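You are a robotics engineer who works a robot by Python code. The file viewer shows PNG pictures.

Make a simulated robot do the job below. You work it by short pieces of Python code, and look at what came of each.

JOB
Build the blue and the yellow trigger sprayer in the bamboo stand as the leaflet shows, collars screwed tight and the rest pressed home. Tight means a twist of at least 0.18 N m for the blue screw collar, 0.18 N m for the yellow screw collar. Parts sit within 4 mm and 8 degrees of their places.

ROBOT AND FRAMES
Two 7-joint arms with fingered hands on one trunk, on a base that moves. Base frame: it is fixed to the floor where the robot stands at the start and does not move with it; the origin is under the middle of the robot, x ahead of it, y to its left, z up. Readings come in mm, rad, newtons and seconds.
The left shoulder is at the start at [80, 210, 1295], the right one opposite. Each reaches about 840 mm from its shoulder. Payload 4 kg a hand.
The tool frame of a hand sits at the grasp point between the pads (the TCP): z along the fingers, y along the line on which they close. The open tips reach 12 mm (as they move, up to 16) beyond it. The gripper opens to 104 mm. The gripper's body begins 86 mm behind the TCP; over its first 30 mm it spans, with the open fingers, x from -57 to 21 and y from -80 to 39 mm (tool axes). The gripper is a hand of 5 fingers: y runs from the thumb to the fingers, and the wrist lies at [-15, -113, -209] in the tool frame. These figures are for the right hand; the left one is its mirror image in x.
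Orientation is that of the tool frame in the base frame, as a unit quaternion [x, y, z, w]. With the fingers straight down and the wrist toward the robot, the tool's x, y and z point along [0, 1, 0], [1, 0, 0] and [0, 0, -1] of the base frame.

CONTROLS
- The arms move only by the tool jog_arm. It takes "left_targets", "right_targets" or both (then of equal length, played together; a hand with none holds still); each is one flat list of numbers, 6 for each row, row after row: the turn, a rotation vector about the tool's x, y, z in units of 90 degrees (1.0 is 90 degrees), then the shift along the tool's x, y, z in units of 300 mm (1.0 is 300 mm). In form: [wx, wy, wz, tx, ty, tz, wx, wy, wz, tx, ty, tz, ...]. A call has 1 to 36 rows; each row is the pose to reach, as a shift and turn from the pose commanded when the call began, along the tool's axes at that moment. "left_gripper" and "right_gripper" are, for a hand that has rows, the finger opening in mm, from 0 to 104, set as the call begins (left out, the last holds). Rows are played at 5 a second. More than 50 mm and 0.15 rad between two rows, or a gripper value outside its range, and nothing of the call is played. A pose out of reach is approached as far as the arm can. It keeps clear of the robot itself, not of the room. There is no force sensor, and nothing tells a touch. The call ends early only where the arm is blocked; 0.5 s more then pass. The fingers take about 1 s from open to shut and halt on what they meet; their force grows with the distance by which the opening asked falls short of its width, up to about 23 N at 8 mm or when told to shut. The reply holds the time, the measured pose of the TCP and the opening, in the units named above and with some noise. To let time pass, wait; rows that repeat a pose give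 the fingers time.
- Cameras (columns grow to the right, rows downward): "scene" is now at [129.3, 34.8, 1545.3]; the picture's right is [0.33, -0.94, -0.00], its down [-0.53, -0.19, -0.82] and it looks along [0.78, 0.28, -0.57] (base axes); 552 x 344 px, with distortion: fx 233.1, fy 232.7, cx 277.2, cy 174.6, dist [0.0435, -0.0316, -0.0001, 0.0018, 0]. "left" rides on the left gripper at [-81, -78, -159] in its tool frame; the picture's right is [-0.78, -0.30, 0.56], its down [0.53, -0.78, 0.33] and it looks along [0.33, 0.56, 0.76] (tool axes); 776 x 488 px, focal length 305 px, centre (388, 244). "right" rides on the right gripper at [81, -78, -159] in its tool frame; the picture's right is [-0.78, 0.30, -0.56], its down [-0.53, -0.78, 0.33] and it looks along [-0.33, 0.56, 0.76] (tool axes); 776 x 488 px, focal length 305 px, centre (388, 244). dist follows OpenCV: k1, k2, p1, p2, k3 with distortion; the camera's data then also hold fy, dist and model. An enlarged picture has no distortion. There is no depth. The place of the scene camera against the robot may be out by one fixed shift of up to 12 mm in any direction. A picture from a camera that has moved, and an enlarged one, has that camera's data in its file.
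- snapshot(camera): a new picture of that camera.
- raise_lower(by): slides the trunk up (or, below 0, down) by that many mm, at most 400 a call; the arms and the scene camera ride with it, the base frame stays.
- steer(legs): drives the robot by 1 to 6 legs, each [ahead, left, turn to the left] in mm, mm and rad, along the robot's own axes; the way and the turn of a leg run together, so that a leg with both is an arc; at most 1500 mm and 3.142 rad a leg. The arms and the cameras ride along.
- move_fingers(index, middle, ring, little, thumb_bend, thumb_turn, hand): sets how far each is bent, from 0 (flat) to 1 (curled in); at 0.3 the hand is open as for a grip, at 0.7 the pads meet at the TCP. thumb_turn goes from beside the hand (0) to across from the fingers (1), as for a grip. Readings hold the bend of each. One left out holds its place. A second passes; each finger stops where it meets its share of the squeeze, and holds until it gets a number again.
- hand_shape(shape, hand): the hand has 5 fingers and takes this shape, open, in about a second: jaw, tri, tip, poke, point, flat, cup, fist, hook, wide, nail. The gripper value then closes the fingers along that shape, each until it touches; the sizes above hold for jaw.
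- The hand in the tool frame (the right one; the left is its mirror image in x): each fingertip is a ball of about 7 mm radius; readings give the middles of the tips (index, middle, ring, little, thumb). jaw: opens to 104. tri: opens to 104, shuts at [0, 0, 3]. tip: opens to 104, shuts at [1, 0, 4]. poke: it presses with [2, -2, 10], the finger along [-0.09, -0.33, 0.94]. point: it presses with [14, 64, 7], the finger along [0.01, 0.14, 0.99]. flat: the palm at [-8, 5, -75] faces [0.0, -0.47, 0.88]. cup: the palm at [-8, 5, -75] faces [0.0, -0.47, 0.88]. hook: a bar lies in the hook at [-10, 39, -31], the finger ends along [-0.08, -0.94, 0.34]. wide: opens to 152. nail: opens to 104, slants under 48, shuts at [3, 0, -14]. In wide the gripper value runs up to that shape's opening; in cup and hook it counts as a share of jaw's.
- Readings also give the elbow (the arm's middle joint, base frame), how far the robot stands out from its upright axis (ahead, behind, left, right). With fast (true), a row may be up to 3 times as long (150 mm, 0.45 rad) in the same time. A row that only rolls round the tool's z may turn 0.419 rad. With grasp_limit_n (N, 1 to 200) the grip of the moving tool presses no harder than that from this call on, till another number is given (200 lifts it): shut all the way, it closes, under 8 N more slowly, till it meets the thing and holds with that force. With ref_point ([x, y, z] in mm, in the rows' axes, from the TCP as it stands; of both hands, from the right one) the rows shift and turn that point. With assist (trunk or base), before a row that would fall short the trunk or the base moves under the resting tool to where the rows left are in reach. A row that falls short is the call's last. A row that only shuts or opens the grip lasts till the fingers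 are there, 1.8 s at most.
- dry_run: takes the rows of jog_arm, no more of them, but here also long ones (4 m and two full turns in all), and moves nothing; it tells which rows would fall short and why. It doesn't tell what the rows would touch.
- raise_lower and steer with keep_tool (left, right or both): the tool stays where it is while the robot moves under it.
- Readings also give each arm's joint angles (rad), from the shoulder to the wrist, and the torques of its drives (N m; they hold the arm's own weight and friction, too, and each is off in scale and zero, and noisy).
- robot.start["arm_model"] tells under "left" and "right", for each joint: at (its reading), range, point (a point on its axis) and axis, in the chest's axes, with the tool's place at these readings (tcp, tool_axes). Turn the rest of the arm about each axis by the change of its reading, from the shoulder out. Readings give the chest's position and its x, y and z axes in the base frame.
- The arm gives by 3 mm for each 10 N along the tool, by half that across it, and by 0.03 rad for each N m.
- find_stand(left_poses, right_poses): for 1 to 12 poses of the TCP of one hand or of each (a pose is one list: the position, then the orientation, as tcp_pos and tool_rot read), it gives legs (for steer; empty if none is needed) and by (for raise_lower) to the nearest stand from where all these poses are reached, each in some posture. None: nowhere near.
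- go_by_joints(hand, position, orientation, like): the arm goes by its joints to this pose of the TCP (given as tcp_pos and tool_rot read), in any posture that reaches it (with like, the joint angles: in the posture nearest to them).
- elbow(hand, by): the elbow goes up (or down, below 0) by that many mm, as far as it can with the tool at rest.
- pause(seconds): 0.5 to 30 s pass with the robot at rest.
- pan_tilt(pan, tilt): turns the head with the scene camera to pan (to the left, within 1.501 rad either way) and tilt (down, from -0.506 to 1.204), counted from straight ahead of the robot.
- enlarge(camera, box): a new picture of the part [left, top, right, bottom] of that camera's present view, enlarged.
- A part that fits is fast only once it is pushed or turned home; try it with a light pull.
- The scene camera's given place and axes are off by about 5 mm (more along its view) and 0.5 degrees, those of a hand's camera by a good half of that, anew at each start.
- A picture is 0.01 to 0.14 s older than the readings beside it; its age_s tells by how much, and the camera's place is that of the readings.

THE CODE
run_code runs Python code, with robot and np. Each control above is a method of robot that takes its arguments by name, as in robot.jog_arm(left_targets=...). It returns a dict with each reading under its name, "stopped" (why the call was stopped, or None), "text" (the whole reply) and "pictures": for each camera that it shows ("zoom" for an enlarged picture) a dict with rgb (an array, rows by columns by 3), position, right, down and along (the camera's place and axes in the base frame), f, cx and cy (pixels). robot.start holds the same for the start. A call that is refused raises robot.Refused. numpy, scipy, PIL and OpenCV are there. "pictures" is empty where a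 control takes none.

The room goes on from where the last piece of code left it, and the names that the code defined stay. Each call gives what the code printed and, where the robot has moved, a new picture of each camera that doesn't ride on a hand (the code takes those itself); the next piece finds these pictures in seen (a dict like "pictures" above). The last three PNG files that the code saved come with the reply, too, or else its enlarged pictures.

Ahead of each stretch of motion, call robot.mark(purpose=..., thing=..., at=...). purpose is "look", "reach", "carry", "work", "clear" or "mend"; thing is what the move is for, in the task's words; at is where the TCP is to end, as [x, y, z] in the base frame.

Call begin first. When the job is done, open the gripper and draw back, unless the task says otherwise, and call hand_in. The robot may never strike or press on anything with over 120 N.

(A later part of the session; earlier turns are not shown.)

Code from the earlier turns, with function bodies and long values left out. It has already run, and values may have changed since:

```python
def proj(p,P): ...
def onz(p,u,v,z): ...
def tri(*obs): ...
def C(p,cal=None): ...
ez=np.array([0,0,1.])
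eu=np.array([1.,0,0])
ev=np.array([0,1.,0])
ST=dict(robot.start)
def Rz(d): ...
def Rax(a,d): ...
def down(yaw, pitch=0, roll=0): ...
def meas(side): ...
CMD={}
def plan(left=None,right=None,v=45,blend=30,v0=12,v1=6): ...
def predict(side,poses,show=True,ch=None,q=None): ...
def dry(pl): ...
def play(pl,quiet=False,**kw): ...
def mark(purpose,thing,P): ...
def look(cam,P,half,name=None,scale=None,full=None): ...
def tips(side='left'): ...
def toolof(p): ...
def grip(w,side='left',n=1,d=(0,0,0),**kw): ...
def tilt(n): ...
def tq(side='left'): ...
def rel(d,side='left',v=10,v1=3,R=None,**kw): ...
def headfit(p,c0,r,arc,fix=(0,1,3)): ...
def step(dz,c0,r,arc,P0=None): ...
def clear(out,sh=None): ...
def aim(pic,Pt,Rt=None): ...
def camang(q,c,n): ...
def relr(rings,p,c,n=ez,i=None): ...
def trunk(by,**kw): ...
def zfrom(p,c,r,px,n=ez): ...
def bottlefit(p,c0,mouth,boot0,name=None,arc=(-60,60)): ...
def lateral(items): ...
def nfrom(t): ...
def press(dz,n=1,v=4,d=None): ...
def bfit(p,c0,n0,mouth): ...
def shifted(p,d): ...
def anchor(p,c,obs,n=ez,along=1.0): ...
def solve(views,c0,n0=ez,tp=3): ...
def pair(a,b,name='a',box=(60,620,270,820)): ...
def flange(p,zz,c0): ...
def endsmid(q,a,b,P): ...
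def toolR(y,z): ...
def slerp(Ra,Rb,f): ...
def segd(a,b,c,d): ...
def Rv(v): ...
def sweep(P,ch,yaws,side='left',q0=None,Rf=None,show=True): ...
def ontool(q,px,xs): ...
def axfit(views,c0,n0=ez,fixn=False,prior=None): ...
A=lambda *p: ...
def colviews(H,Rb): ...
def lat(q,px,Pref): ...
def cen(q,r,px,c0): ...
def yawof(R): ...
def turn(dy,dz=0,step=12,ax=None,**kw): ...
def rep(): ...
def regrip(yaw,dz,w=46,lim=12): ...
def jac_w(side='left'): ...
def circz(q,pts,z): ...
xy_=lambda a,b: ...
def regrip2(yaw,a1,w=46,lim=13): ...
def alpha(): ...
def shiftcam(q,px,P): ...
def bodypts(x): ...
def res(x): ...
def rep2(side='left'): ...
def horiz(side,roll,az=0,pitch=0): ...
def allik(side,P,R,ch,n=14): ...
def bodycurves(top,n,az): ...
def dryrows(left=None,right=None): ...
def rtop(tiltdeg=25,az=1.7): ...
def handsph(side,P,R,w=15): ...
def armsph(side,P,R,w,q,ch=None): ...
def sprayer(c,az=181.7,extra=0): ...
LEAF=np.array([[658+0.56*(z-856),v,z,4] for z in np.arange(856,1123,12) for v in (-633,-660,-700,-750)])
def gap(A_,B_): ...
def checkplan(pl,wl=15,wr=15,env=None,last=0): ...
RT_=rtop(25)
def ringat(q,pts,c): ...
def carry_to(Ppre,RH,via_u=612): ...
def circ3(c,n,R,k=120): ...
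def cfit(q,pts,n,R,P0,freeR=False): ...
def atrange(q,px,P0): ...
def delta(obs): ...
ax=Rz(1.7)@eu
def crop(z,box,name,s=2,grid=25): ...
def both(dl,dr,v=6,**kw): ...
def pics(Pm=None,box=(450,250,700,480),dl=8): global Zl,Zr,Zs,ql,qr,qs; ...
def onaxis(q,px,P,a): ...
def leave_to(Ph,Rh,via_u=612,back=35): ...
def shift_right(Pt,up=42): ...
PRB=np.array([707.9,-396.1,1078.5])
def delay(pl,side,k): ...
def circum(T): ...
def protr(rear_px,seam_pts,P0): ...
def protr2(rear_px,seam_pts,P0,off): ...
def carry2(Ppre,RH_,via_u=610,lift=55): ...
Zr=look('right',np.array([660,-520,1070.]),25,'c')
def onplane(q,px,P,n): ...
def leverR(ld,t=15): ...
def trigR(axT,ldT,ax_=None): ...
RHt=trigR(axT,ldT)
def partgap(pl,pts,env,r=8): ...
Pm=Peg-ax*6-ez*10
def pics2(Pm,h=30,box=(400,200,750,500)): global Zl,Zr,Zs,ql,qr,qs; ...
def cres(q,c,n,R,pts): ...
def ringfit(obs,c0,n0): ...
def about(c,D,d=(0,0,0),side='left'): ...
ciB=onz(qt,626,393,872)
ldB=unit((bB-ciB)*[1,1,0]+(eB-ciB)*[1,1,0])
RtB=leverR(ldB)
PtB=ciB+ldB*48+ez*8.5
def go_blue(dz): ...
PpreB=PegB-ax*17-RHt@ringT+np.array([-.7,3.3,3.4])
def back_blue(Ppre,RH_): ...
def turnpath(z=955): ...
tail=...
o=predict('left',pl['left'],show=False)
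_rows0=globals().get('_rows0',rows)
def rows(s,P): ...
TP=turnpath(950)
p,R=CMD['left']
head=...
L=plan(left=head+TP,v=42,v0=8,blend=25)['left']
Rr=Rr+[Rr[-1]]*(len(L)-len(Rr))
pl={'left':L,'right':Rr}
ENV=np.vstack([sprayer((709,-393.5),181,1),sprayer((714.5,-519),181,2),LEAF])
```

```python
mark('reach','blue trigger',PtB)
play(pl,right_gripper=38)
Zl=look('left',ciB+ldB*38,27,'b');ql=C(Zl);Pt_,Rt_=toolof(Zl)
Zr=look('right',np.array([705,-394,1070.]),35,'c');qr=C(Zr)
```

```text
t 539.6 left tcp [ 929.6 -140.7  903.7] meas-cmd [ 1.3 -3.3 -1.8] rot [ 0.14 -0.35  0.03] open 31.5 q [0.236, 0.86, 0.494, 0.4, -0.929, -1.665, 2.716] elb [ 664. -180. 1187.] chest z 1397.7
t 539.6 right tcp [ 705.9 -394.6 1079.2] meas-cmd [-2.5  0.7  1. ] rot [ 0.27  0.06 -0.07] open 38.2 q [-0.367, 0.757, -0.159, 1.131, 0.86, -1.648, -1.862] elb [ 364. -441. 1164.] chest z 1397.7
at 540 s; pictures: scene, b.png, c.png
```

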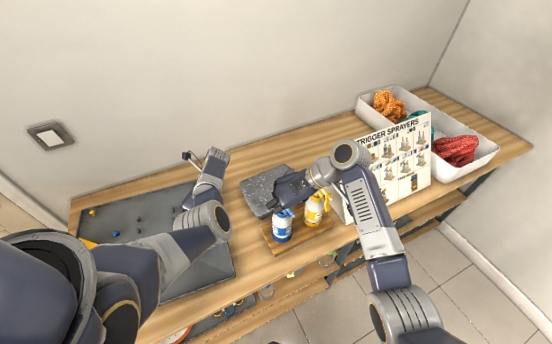

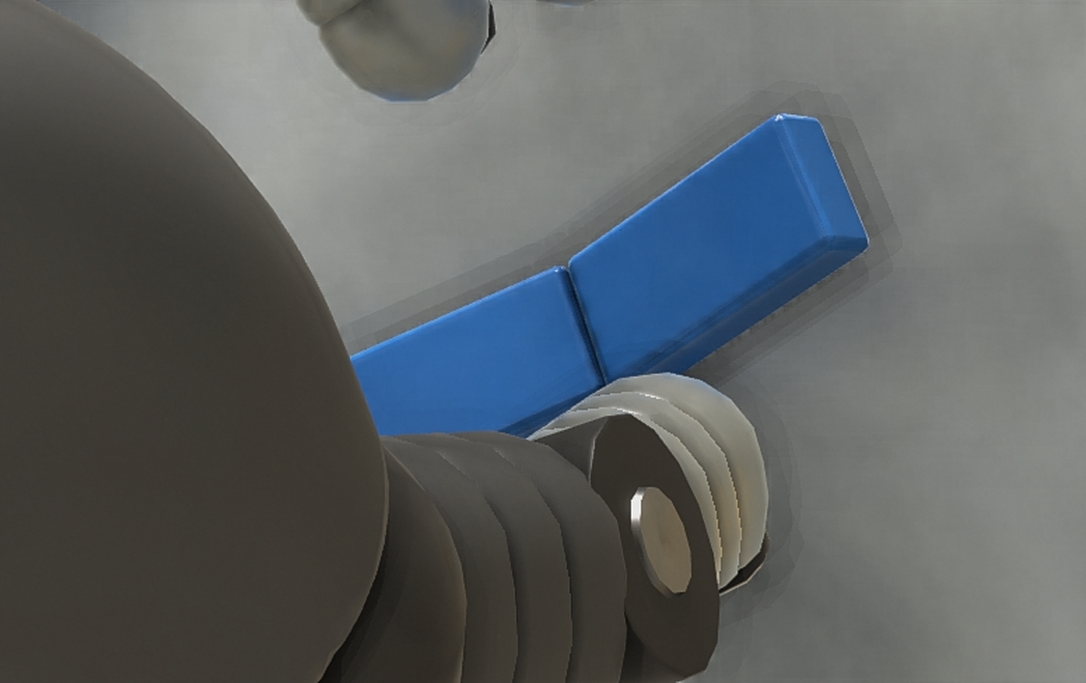

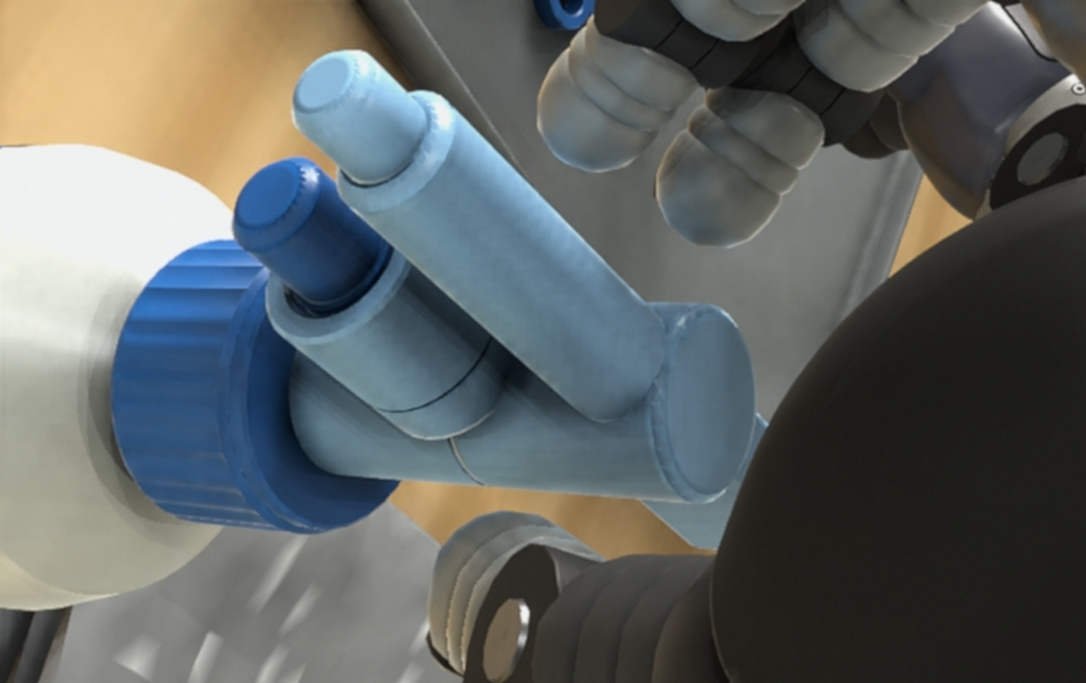

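```python
zt=873.
fb=onz(ql,563,267,zt);nb=onz(ql,604,383,zt);fe=onz(ql,779,116,zt+10.6);ne=onz(ql,824,236,zt+10.6);f0=onz(ql,350,357,zt)
azs=[np.degrees(np.arctan2(*(d_)[[1,0]])) for d_ in (fb-f0,fe-fb,ne-nb,fe-f0)];print(azs,np.linalg.norm(fb-nb),np.linalg.norm(fe-ne),np.linalg.norm((fe-fb)[:2]))
ld=Rz(np.mean(azs))@eu;nn=np.cross(ez,ld);ci=(fb+nb)/2-ld*35.2;print(ci,ciB)
print('stem',onz(qr,710,400,1085.0),'peg',onz(qr,325,82,1078.6),tips('right')[[0,1,4]])
```

```text
[np.float64(34.94579957783052), np.float64(35.94715205786649), np.float64(35.99140140093081), np.float64(35.47749325048289)] 11.149197931093632 11.133956878888062 23.629300492032158
[ 895.24 -161.76  873.  ] [ 889.66 -165.77  872.  ]
stem [ 716.1  -393.79 1085.  ] peg [ 656.5  -398.19 1078.6 ] [[ 698.27 -368.71 1071.91]
 [ 715.07 -367.87 1079.85]
 [ 708.09 -421.28 1076.53]]
at 540 s; pictures: none, as the robot has not moved
```

```python
Rt=leverR(ld);Pt=ci+ld*47.6+ez*7.2+Rt[:,1]*0.3
Pc,_=aim(Zl,Pt);print(Pt,Pc)
PRB=CMD['right'][0]+np.array([6.8,0,0])
pl=plan(left=[(Pc+ez*12,Rt),(Pc,Rt)],right=[(PRB,RT_)],v=14,v0=6,v1=4,blend=4);dry(pl)
T0=tq('left')
play(pl)
Zl=look('left',ci+ld*40,25,'b');ql=C(Zl);Pt_,Rt_=toolof(Zl);tt=tips('left')[[0,1,4]];print(Pt_,np.c_[(tt-ci)@ld,(tt-ci)@nn,tt[:,2]-zt]);rep2('left')
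```

```text
[ 933.78 -133.82  880.2 ] [ 931.74 -131.    881.94]
3 rows; every row is in reach
left fingertips at the last pose, as now bent (base frame): [[934.0, 24.0, 879.0], [922.0, 14.0, 875.0], [919.0, -29.0, 927.0], [911.0, -39.0, 931.0], [959.0, -14.0, 878.0]]
right fingertips at the last pose, as now bent (base frame): [[753.0, -263.0, 1072.0], [769.0, -260.0, 1079.0], [764.0, -294.0, 1140.0], [771.0, -294.0, 1151.0], [769.0, -314.0, 1077.0]]
t 541.4 left tcp [ 934.5 -134.7  881.5] meas-cmd [ 2.8 -3.7 -0.4] rot [ 0.18 -0.19  0.08] open 31.5 q [0.302, 0.915, 0.475, 0.209, -0.944, -1.571, 2.787] elb [ 678. -173. 1200.] chest z 1397.7
t 541.4 right tcp [ 713.5 -393.2 1079.4] meas-cmd [-1.7  2.1  1.2] rot [ 0.27  0.06 -0.07] open 38.2 q [-0.374, 0.778, -0.159, 1.096, 0.862, -1.634, -1.869] elb [ 366. -439. 1170.] chest z 1397.7
[ 934.16 -134.14  882.02] [[ 57.04  20.34   6.82]
 [ 41.15  20.12   3.52]
 [ 49.34 -23.37   5.61]]
tcp [ 934.5 -134.7  881.5] m-c [ 2.8 -3.7 -0.4] F [-0.5 -0.1  0.4] open 31.5
at 541 s; pictures: scene, b.png
```

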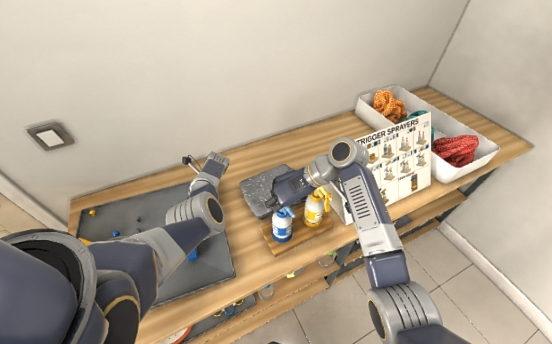

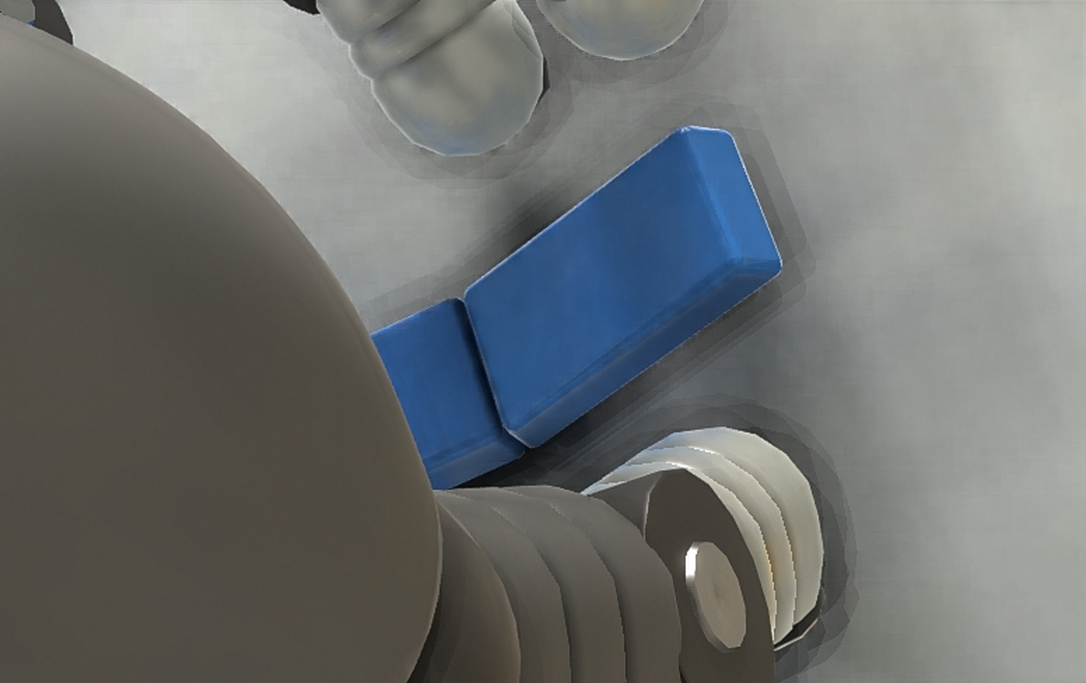

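```python
rel(-ez*2-ld*1.0+nn*1.4,v=6,v1=3,quiet=True);rep2('left')
grip(0,n=2,grasp_limit_n=10,quiet=True);rep2('left')
Zl=look('left',ci+ld*40,25,'a');ql=C(Zl);Pg_,Rg_=toolof(Zl);tt=tips('left')[[0,1,4]];print(Pg_,np.c_[(tt-ci)@ld,(tt-ci)@nn,tt[:,2]-zt])
mark('carry','blue trigger',PpreB)
rel(ez*25,v=14,v1=10,quiet=True)
Zl=look('left',meas('left')[0]+(ci+ld*40-Pg_),25,'b');print(ST['left_opening'])
```

```text
tcp [ 930.7 -133.9  880. ] m-c [ 0.6 -3.4  0.1] F [-0.5 -0.8 -0.5] open 31.3
tcp [ 930.7 -134.2  880. ] m-c [ 0.6 -3.7  0.1] F [ 0.3 -0.4 -0.8] open 8.6
[ 933.14 -132.42  880.32] [[ 55.    10.44   5.21]
 [ 38.17  10.42   1.96]
 [ 45.34 -13.27   3.89]]
9.0
at 545 s; pictures: scene, a.png, b.png
```

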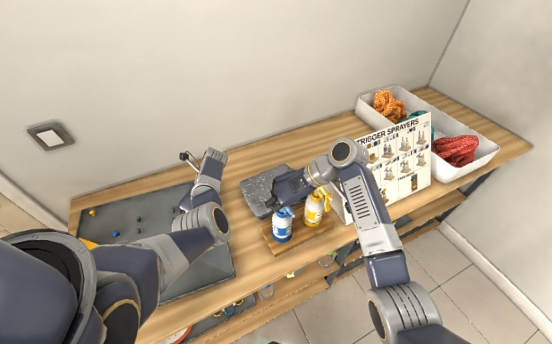

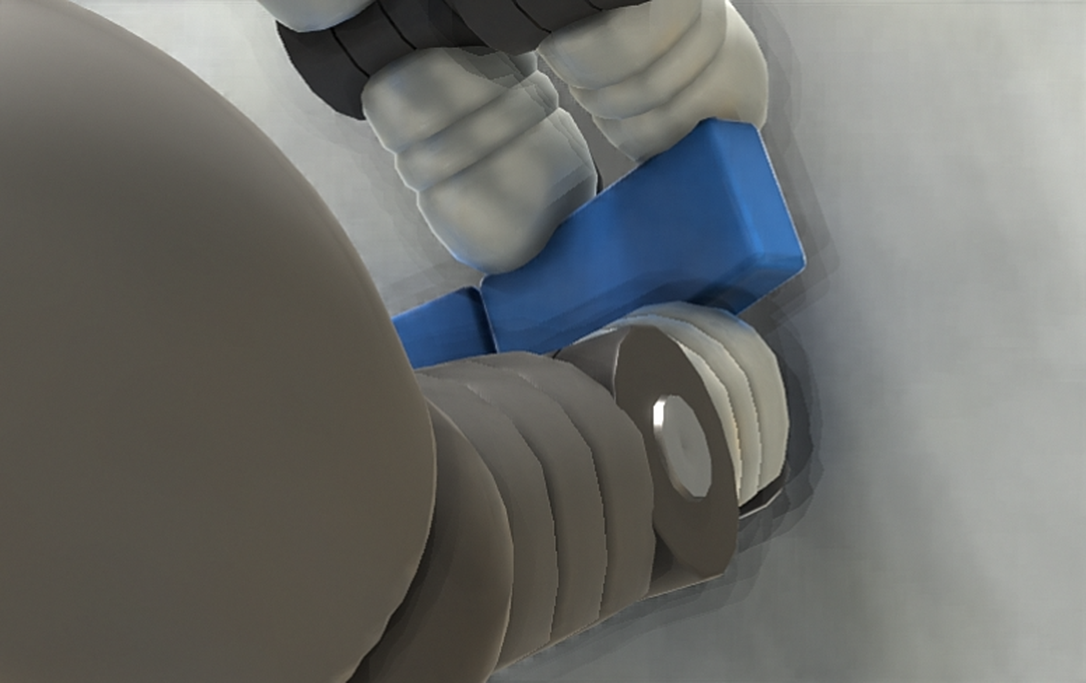

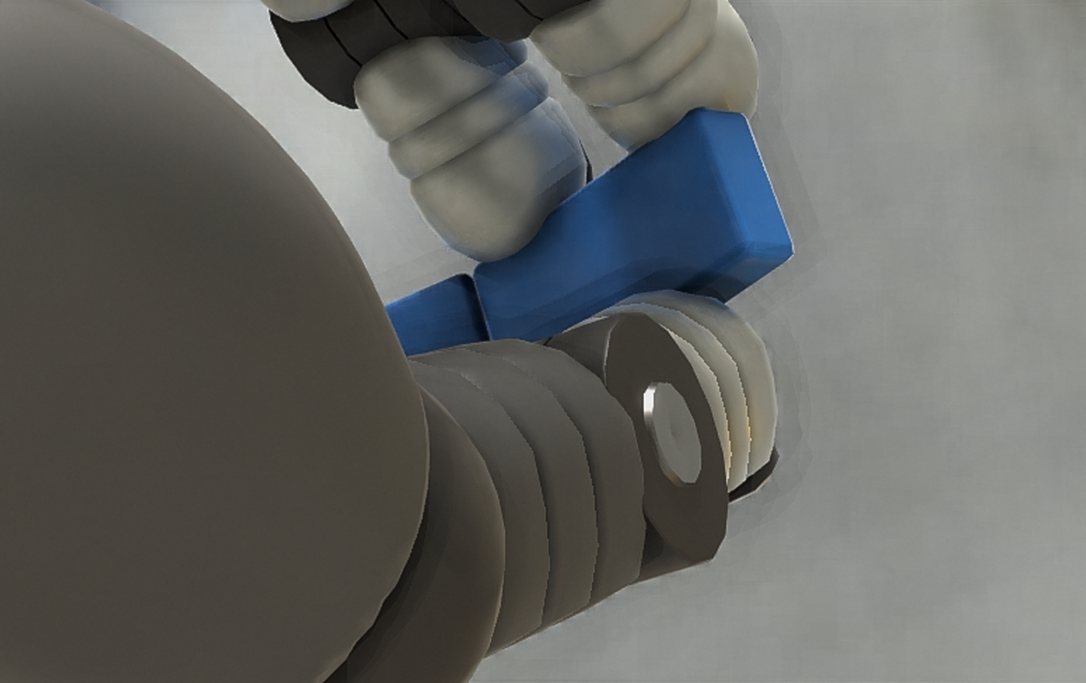

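```python
Zs=look('scene',np.array([712,-455,880.]),120,'a');qs=C(Zs)
Zr=look('right',np.array([690,-394,1070.]),35,'c');qr=C(Zr)
Zs2=look('scene',np.array([670,-394,1070.]),25,None);qs2=C(Zs2);crop(Zs2,(400,200,750,500),'b',3)
```

```text
at 545 s; pictures: a.png, c.png, b.png
```

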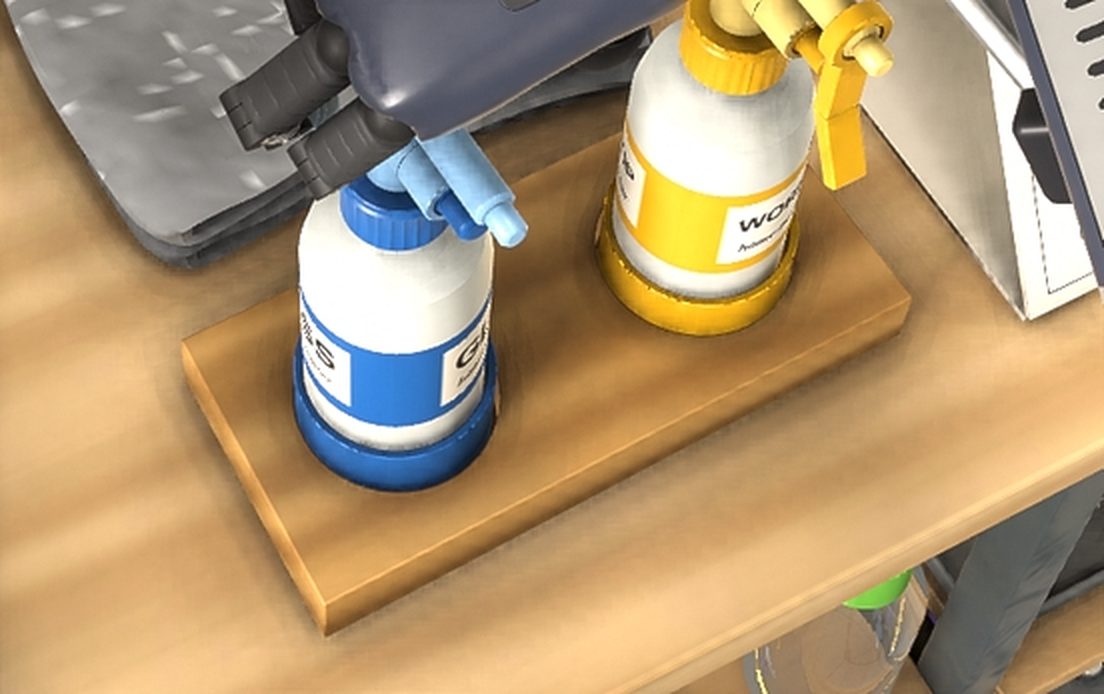

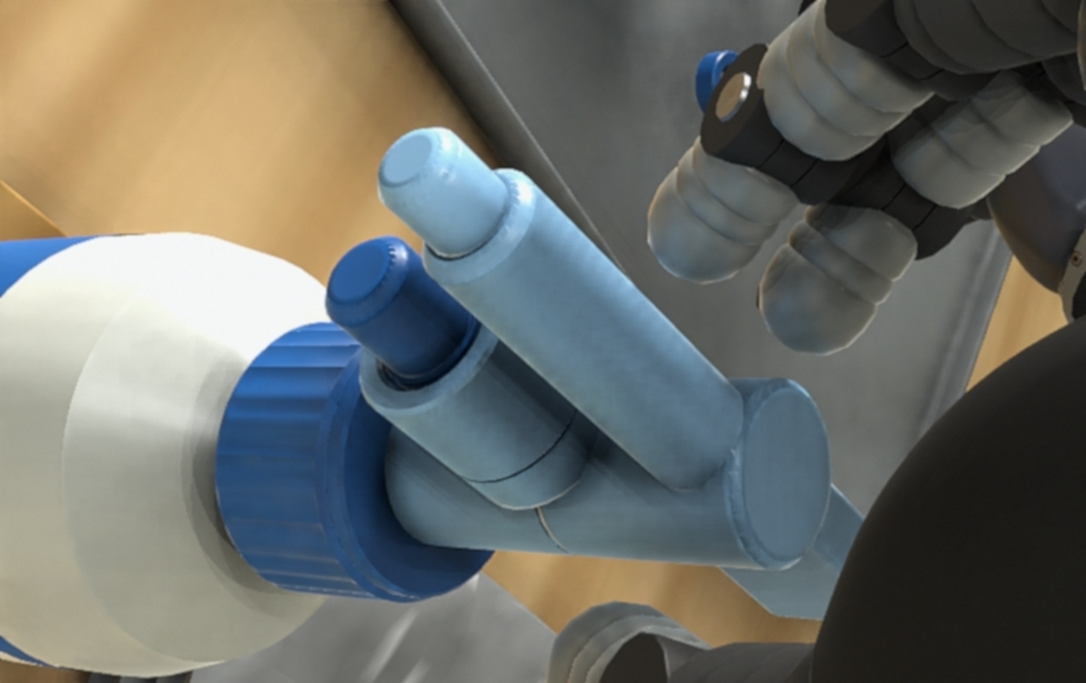

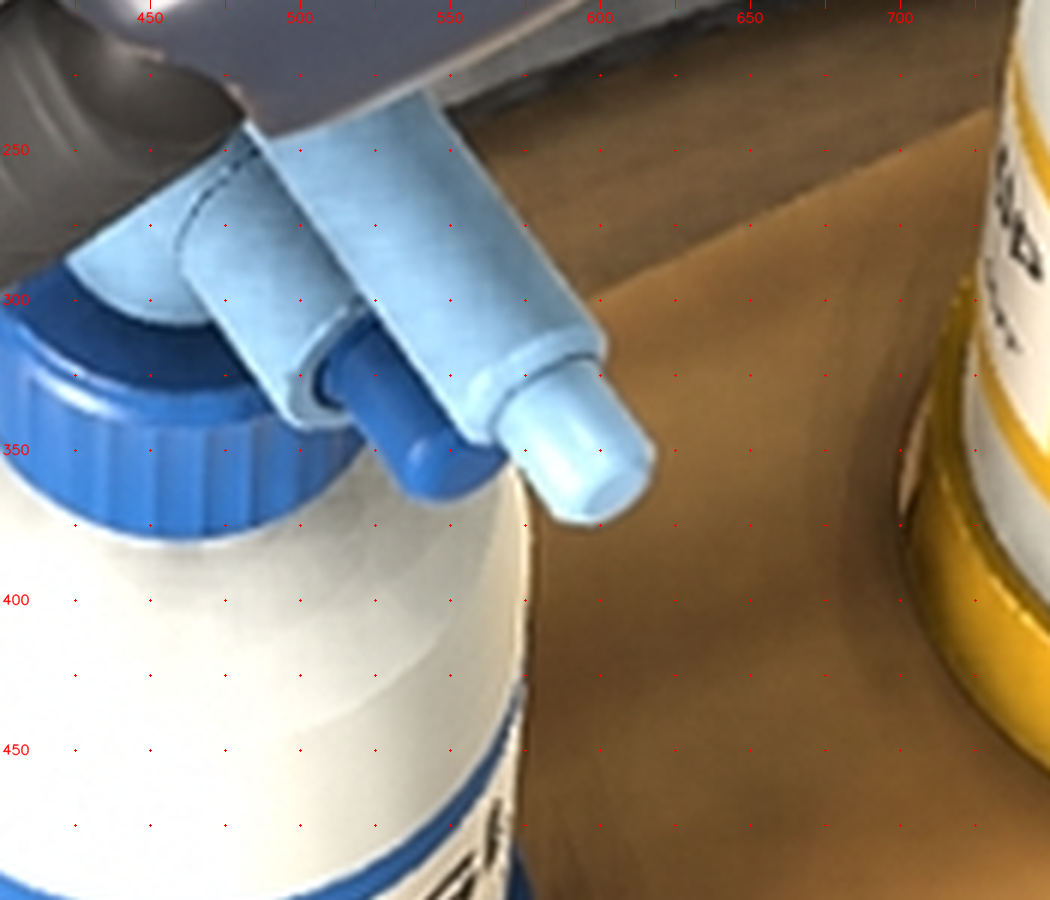

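```python
zs=884
c1,c2,c3=onz(qs,181,343,zs),onz(qs,326,600,zs),onz(qs,911,298,zs)
print(c1,c2,c3,'long az',np.degrees(np.arctan2(*(c2-c3)[[1,0]]))-90,'short az',np.degrees(np.arctan2(*(c1-c2)[[1,0]])),'centre',(c1+c3)/2, onz(qs,327,637,856))
PegB,e=tri((qr,406,160),(qs2,603,362));print(PegB,e)
st=onz(qr,787,473,PegB[2]+6.6);print(st,np.degrees(np.arctan2(*(st-PegB)[[1,0]])),np.linalg.norm((st-PegB)[:2]))
print('yellow peg',onz(qs,879,66,1078.6),'tips',tips('right')[[0,1,4]])
```

```text
[ 768.89 -335.37  884.  ] [ 661.89 -341.04  884.  ] [ 669.33 -578.39  884.  ] long az 1.795553594311258 short az 3.0321283168583424 centre [ 719.11 -456.88  884.  ] [ 660.71 -340.5   856.  ]
[ 656.5  -397.81 1079.41] [0.3, 0.3]
[ 716.05 -393.31 1086.01] 4.323563734047382 59.71901099980577
yellow peg [ 660.31 -518.64 1078.6 ] tips [[ 705.76 -367.18 1072.11]
 [ 722.57 -366.34 1080.05]
 [ 715.59 -419.74 1076.73]]
at 545 s; pictures: none, as the robot has not moved
```

```python
ringB=Rg_.T@(ci-Pg_); axB=Rg_.T@(-ez); ldTB=Rg_.T@ld; print(ringB,axB,ldTB)
RHb=Rz(-1.5)@Rax(ev,-1.5)@Rax(eu,-1.5)@trigR(axB,ldTB)
PegB=np.array([656.6,-395.4,1079.])
PpreB=PegB-ax*18-RHb@ringB+np.array([-1.7,4.3,1.8]);print(PpreB)
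TPb=[(PtB+ez*45+[4,4,0],leverR(Rz(-8)@ld))]+TP[::-1][2:]
tail=[(np.array([616,-300,1040.]),slerp(down(-80),RHb,0.45)),(np.array([610,PpreB[1]+25,PpreB[2]]),slerp(down(-88),RHb,0.85)),(PpreB,RHb)]
L=plan(left=TPb+tail,v=40,v0=10,blend=25)['left'];n_=len(L)
p2,R2=CMD['right'];p2=p2+np.array([0.3,0,-.8]);cst=np.array([716,-393.3,1076.])+(p2-meas('right')[0])
Rr=[]
for i in range(n_):
    Dz=Rz(-2.4*np.clip((i-10)/5,0,1));Rr.append((cst+Dz@(p2-cst),Dz@R2))
pl={'left':L,'right':Rr}
ENV=np.vstack([sprayer((716,-393.4),182,1),sprayer((719,-518),181,2),LEAF])
dry(pl);checkplan(pl,9,15,ENV);print(partgap(pl,[ringB+axB*3.5],ENV,11))
```

```text
[48.14 -1.73 -5.52] [ 0.26 -0.    0.96] [-0.96 -0.    0.26]
[ 630.82 -394.75 1032.8 ]
41 rows; every row is in reach
left fingertips at the last pose, as now bent (base frame): [[686.0, -311.0, 1021.0], [688.0, -310.0, 1037.0], [624.0, -306.0, 1070.0], [622.0, -304.0, 1083.0], [683.0, -287.0, 1029.0]]
right fingertips at the last pose, as now bent (base frame): [[754.0, -262.0, 1071.0], [770.0, -260.0, 1079.0], [764.0, -294.0, 1139.0], [771.0, -294.0, 1150.0], [769.0, -314.0, 1076.0]]
arm-arm (55, 14, 7) row 32 of 41
left-env (29, 1, 34) row 40 of 41
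right-env (-4, 0, 12) row 0 of 41
{'left': array([ 0.07, -0.31, -0.81,  1.64, -1.68, -0.86,  0.2 ]), 'right': array([-0.38,  0.78, -0.16,  1.09,  0.84, -1.6 , -1.85])}
[250. 250. 251. 253. 255. 258. 262. 266. 271. 276. 282. 287. 293. 298. 303. 306. 306. 304. 302. 299. 296. 292. 287. 271. 243. 217. 193. 172. 154.
 137. 121. 108.  95.  78.  62.  47.  34.  25.  15.   8.   5.]
at 545 s; pictures: scene
```

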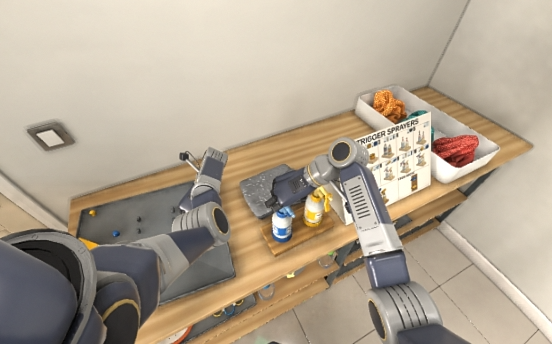

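```python
mark('carry','blue trigger',PpreB)
play(pl,right_gripper=0)
Peg=PegB;Pm=Peg-ax*6-ez*10
pics2(Pm);crop(Zr,(250,150,850,580),'c',2)
```

```text
t 554.8 left tcp [ 632.2 -398.2 1028.9] meas-cmd [ 1.4 -3.5 -3.9] rot [ 0.21 -0.13  0.1 ] open 9.4 q [-0.003, -0.272, -0.778, 1.63, -1.649, -0.901, 0.201] elb [ 424.   16. 1114.] chest z 1397.8
t 554.8 right tcp [ 714.6 -394.5 1078.9] meas-cmd [-0.9  0.7  1.5] rot [ 0.04 -0.01  0.16] open 11.5 q [-0.375, 0.766, -0.159, 1.114, 0.845, -1.613, -1.836] elb [ 364. -434. 1166.] chest z 1397.8
at 555 s; pictures: scene, b.png, a.png, c.png
```

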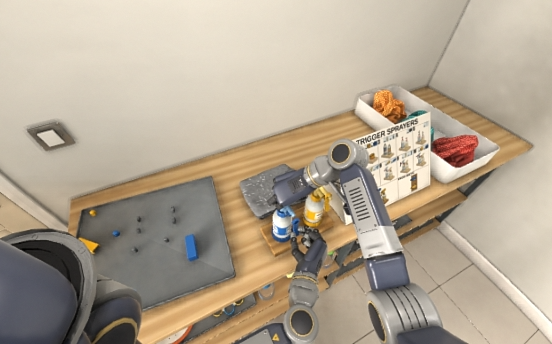

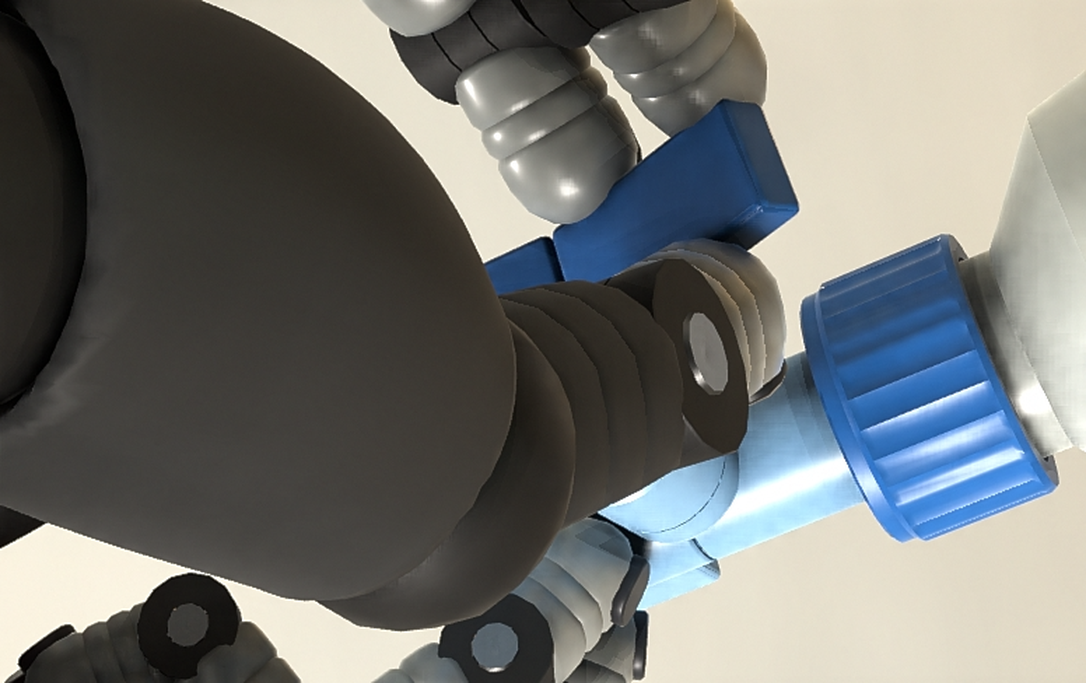

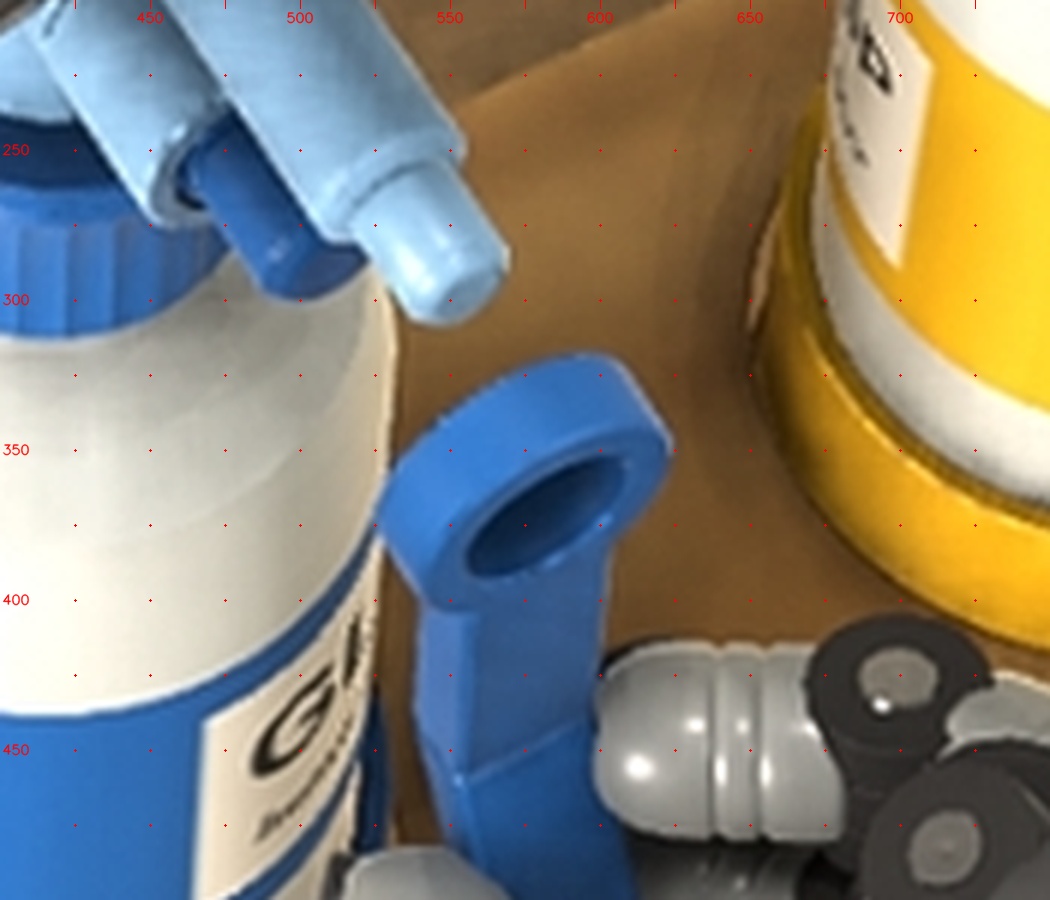

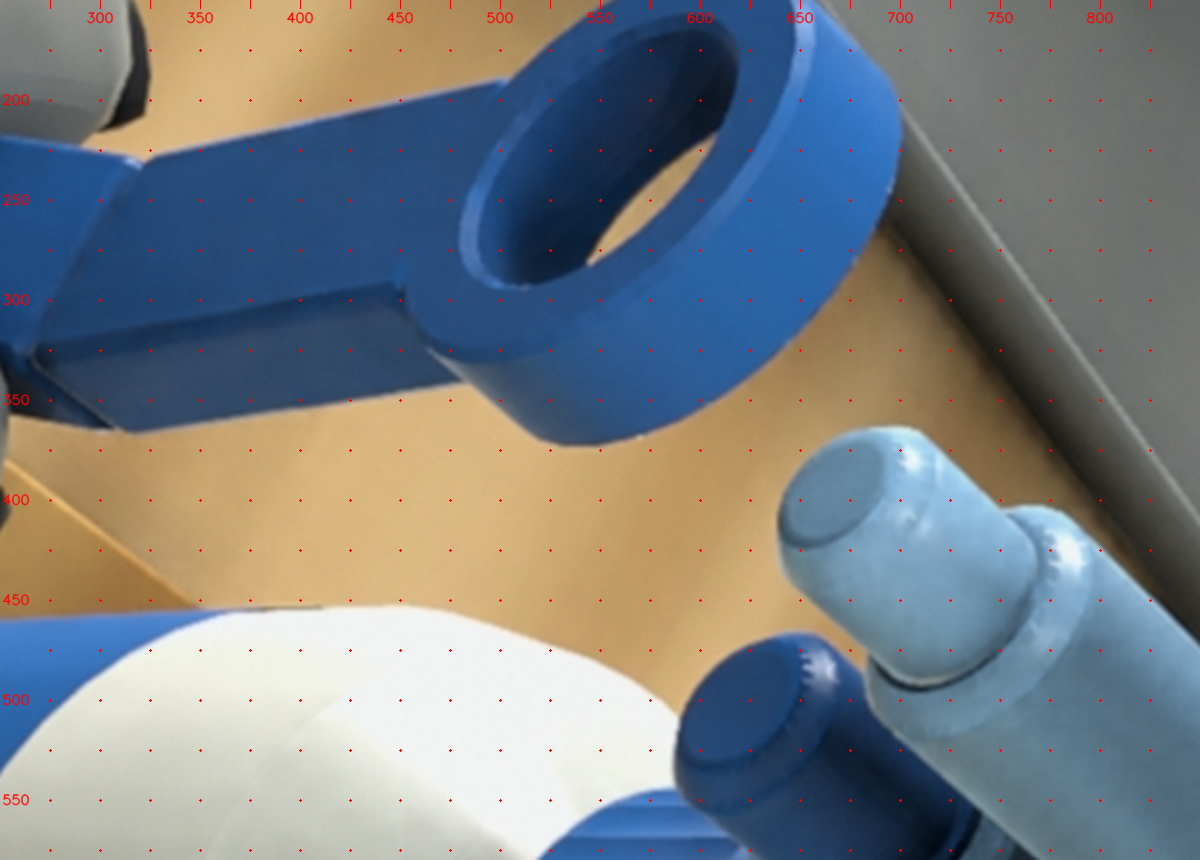

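```python
Pt2,e=tri((qr,666,397),(qs,556,295));print(Pt2,e)
qr2,_=shiftcam(qr,(666,397),Pt2);qs2,_=shiftcam(qs,(556,295),Pt2)
ri_=[(480,265),(492,228),(535,180),(592,156),(614,168),(619,195),(598,240),(555,282),(512,295)]
si_=[(554,386),(561,371),(580,358),(601,351),(609,357),(600,374),(580,388),(562,393)]
c,n,dR,e=ringfit([(qr2,ri_,0,7.3),(qs2,si_,1,7.0)],Pt2-ax*18+ev*3,ax);print(c-Pt2,n,np.degrees(np.arctan2(n[1],n[0])),np.degrees(n[2]),dR,e)
print('lever',tri((qr2,294,280),(qs2,575,450))[0]-c)
print('piston',tri((qr2,620,502),(qs2,507,285))[0]-Pt2)
pb=cfit(qr2,[(686,480),(710,494),(735,486),(760,460),(769,432),(757,409)],ax,4.7,atrange(qr2,(725,450),Pt2+ax*9));print(onaxis(qr2,proj(qr2,pb[0]),Pt2,ax))
Zx=look('right',np.array([690,-394,1070.]),35,'c');qx=C(Zx)
```

```text
[ 656.26 -398.4  1081.05] [0.1, 0.1]
[-18.81   3.91  -0.44] [ 1.    0.06 -0.01] 3.168303972261908 -0.7270859133495423 [0.03 0.03] 0.53
lever [  0.58  -0.51 -35.76]
piston [ 18.23   1.63 -22.  ]
(np.float64(8.91237778563388), array([-0.01,  0.23,  0.15]))
at 555 s; pictures: c.png
```

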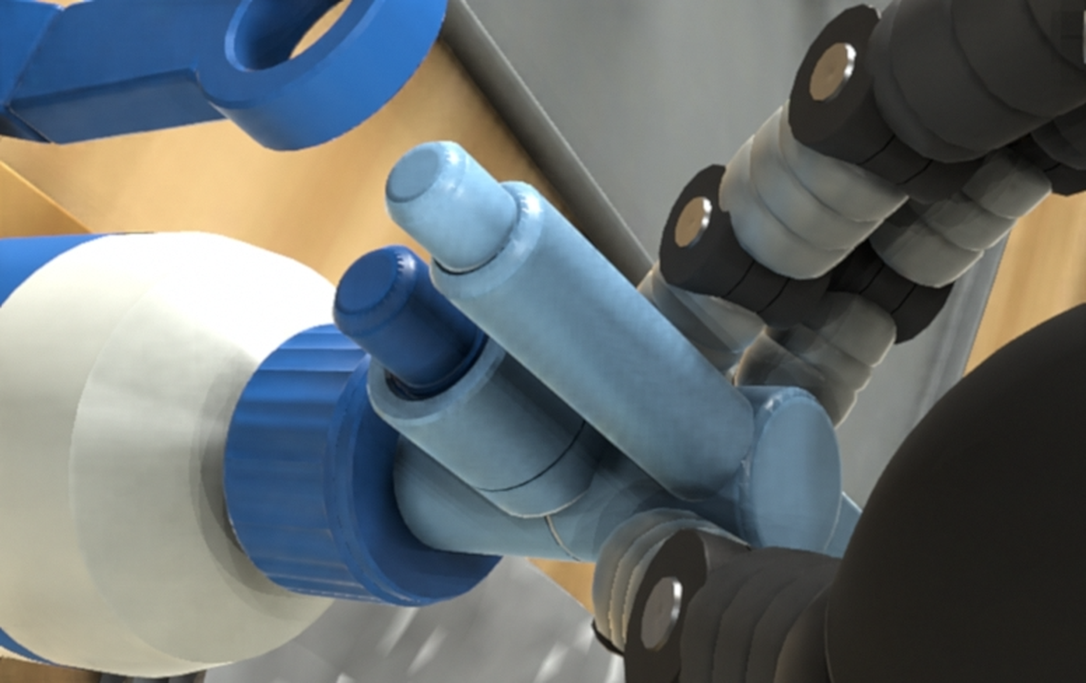

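```python
axb=Rz(3.6)@eu
p,R=CMD['left'];p1=p+axb*7+np.array([0,-5.3,0.4]);p2=p1+axb*11
T0=tq('left');TR0=tq('right')
mark('work','blue trigger',p2+axb*11)
play(plan(left=[(p1,R),(p2,R)],v=10,v0=5,v1=4,blend=1),quiet=True);rep2('left')
pics2(Pm+ax*10);crop(Zr,(400,130,820,520),'c',2)
```

```text
tcp [ 648.9 -402.3 1029.6] m-c [ 0.1 -3.4 -3.6] F [ 1.  -0.9 -0.5] open 9.4
at 556 s; pictures: scene, b.png, a.png, c.png
```

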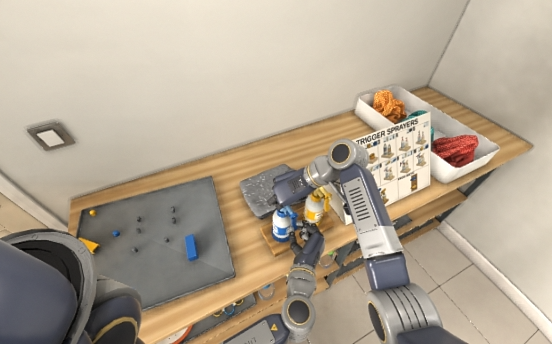

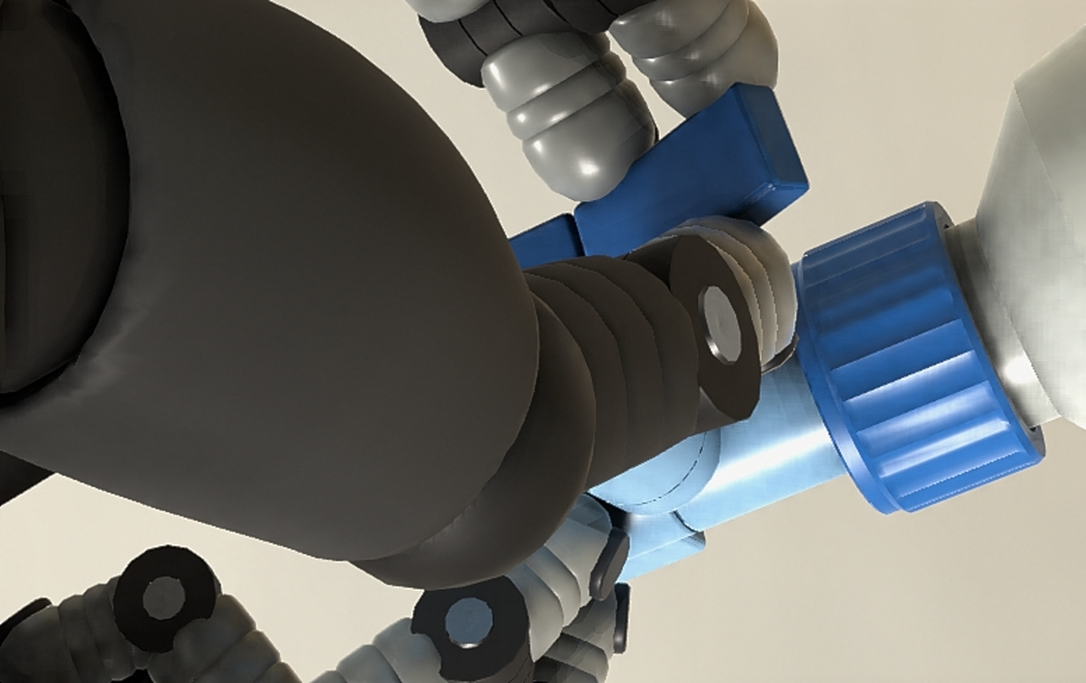

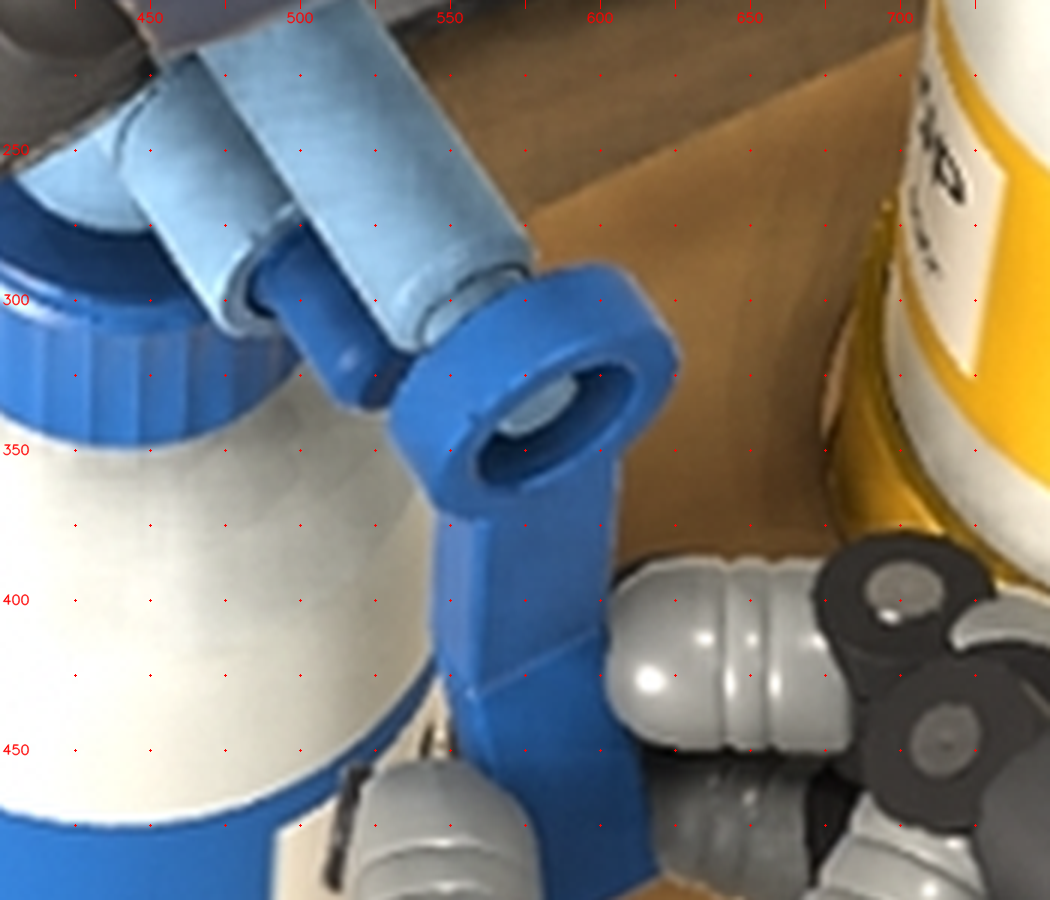

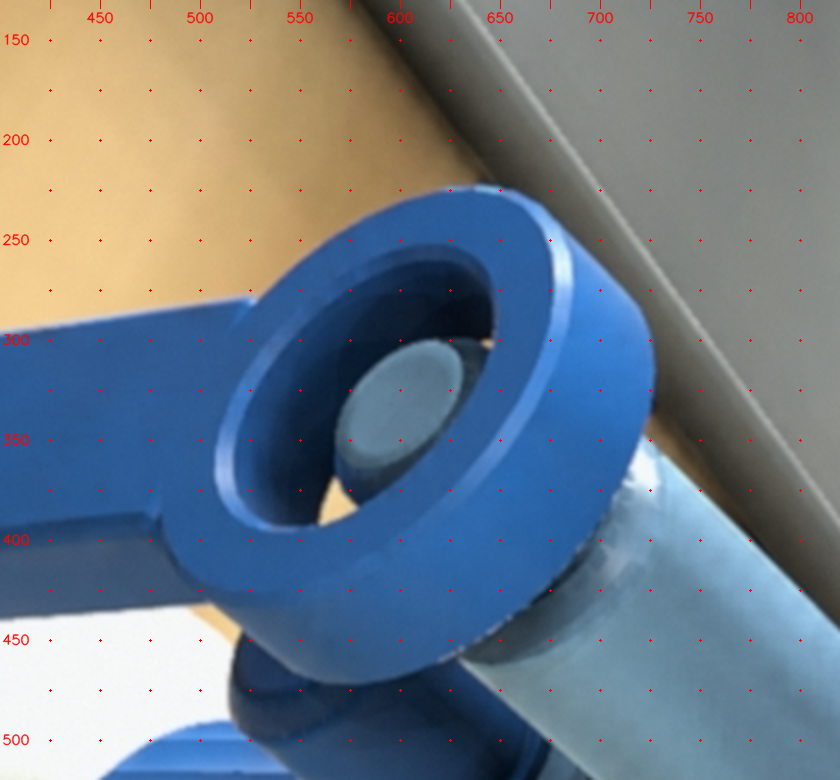

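```python
Pt2,e=tri((qr,601,329),(qs,579,333));print(Pt2,e)
qr2,_=shiftcam(qr,(601,329),Pt2);qs2,_=shiftcam(qs,(579,333),Pt2)
ri_=[(507,365),(519,325),(560,276),(616,252),(641,263),(648,292),(626,340),(583,382),(538,396)]
si_=[(557,355),(564,340),(583,327),(604,320),(612,326),(603,343),(583,357),(565,362)]
c,n,dR,e=ringfit([(qr2,ri_,0,7.3),(qs2,si_,1,7.0)],Pt2-ax*2,ax);print(c-Pt2,n,np.degrees(np.arctan2(n[1],n[0])),np.degrees(n[2]),dR,e)
```

```text
[ 656.05 -397.89 1081.46] [0.0, 0.0]
[-1.73 -0.52 -1.12] [1.   0.03 0.02] 1.8496743641499627 0.9620569833496955 [0.01 0.14] 0.15
at 556 s; pictures: none, as the robot has not moved
```

```python
p,R=CMD['left'];p1=p+np.array([1.0,0.55,1.1]);p2=p1+axb*7
play(plan(left=[(p1,R),(p2,R)],v=5,v0=4,v1=3,blend=.3),quiet=True);rep2('left')
pics2(Pm+ax*10);crop(Zr,(300,200,850,630),'c',2)
```

```text
tcp [ 657.7 -399.7 1031.4] m-c [ 0.9 -1.8 -2.9] F [-0.9  0.4  0.9] open 9.4
at 557 s; pictures: scene, b.png, a.png, c.png
```

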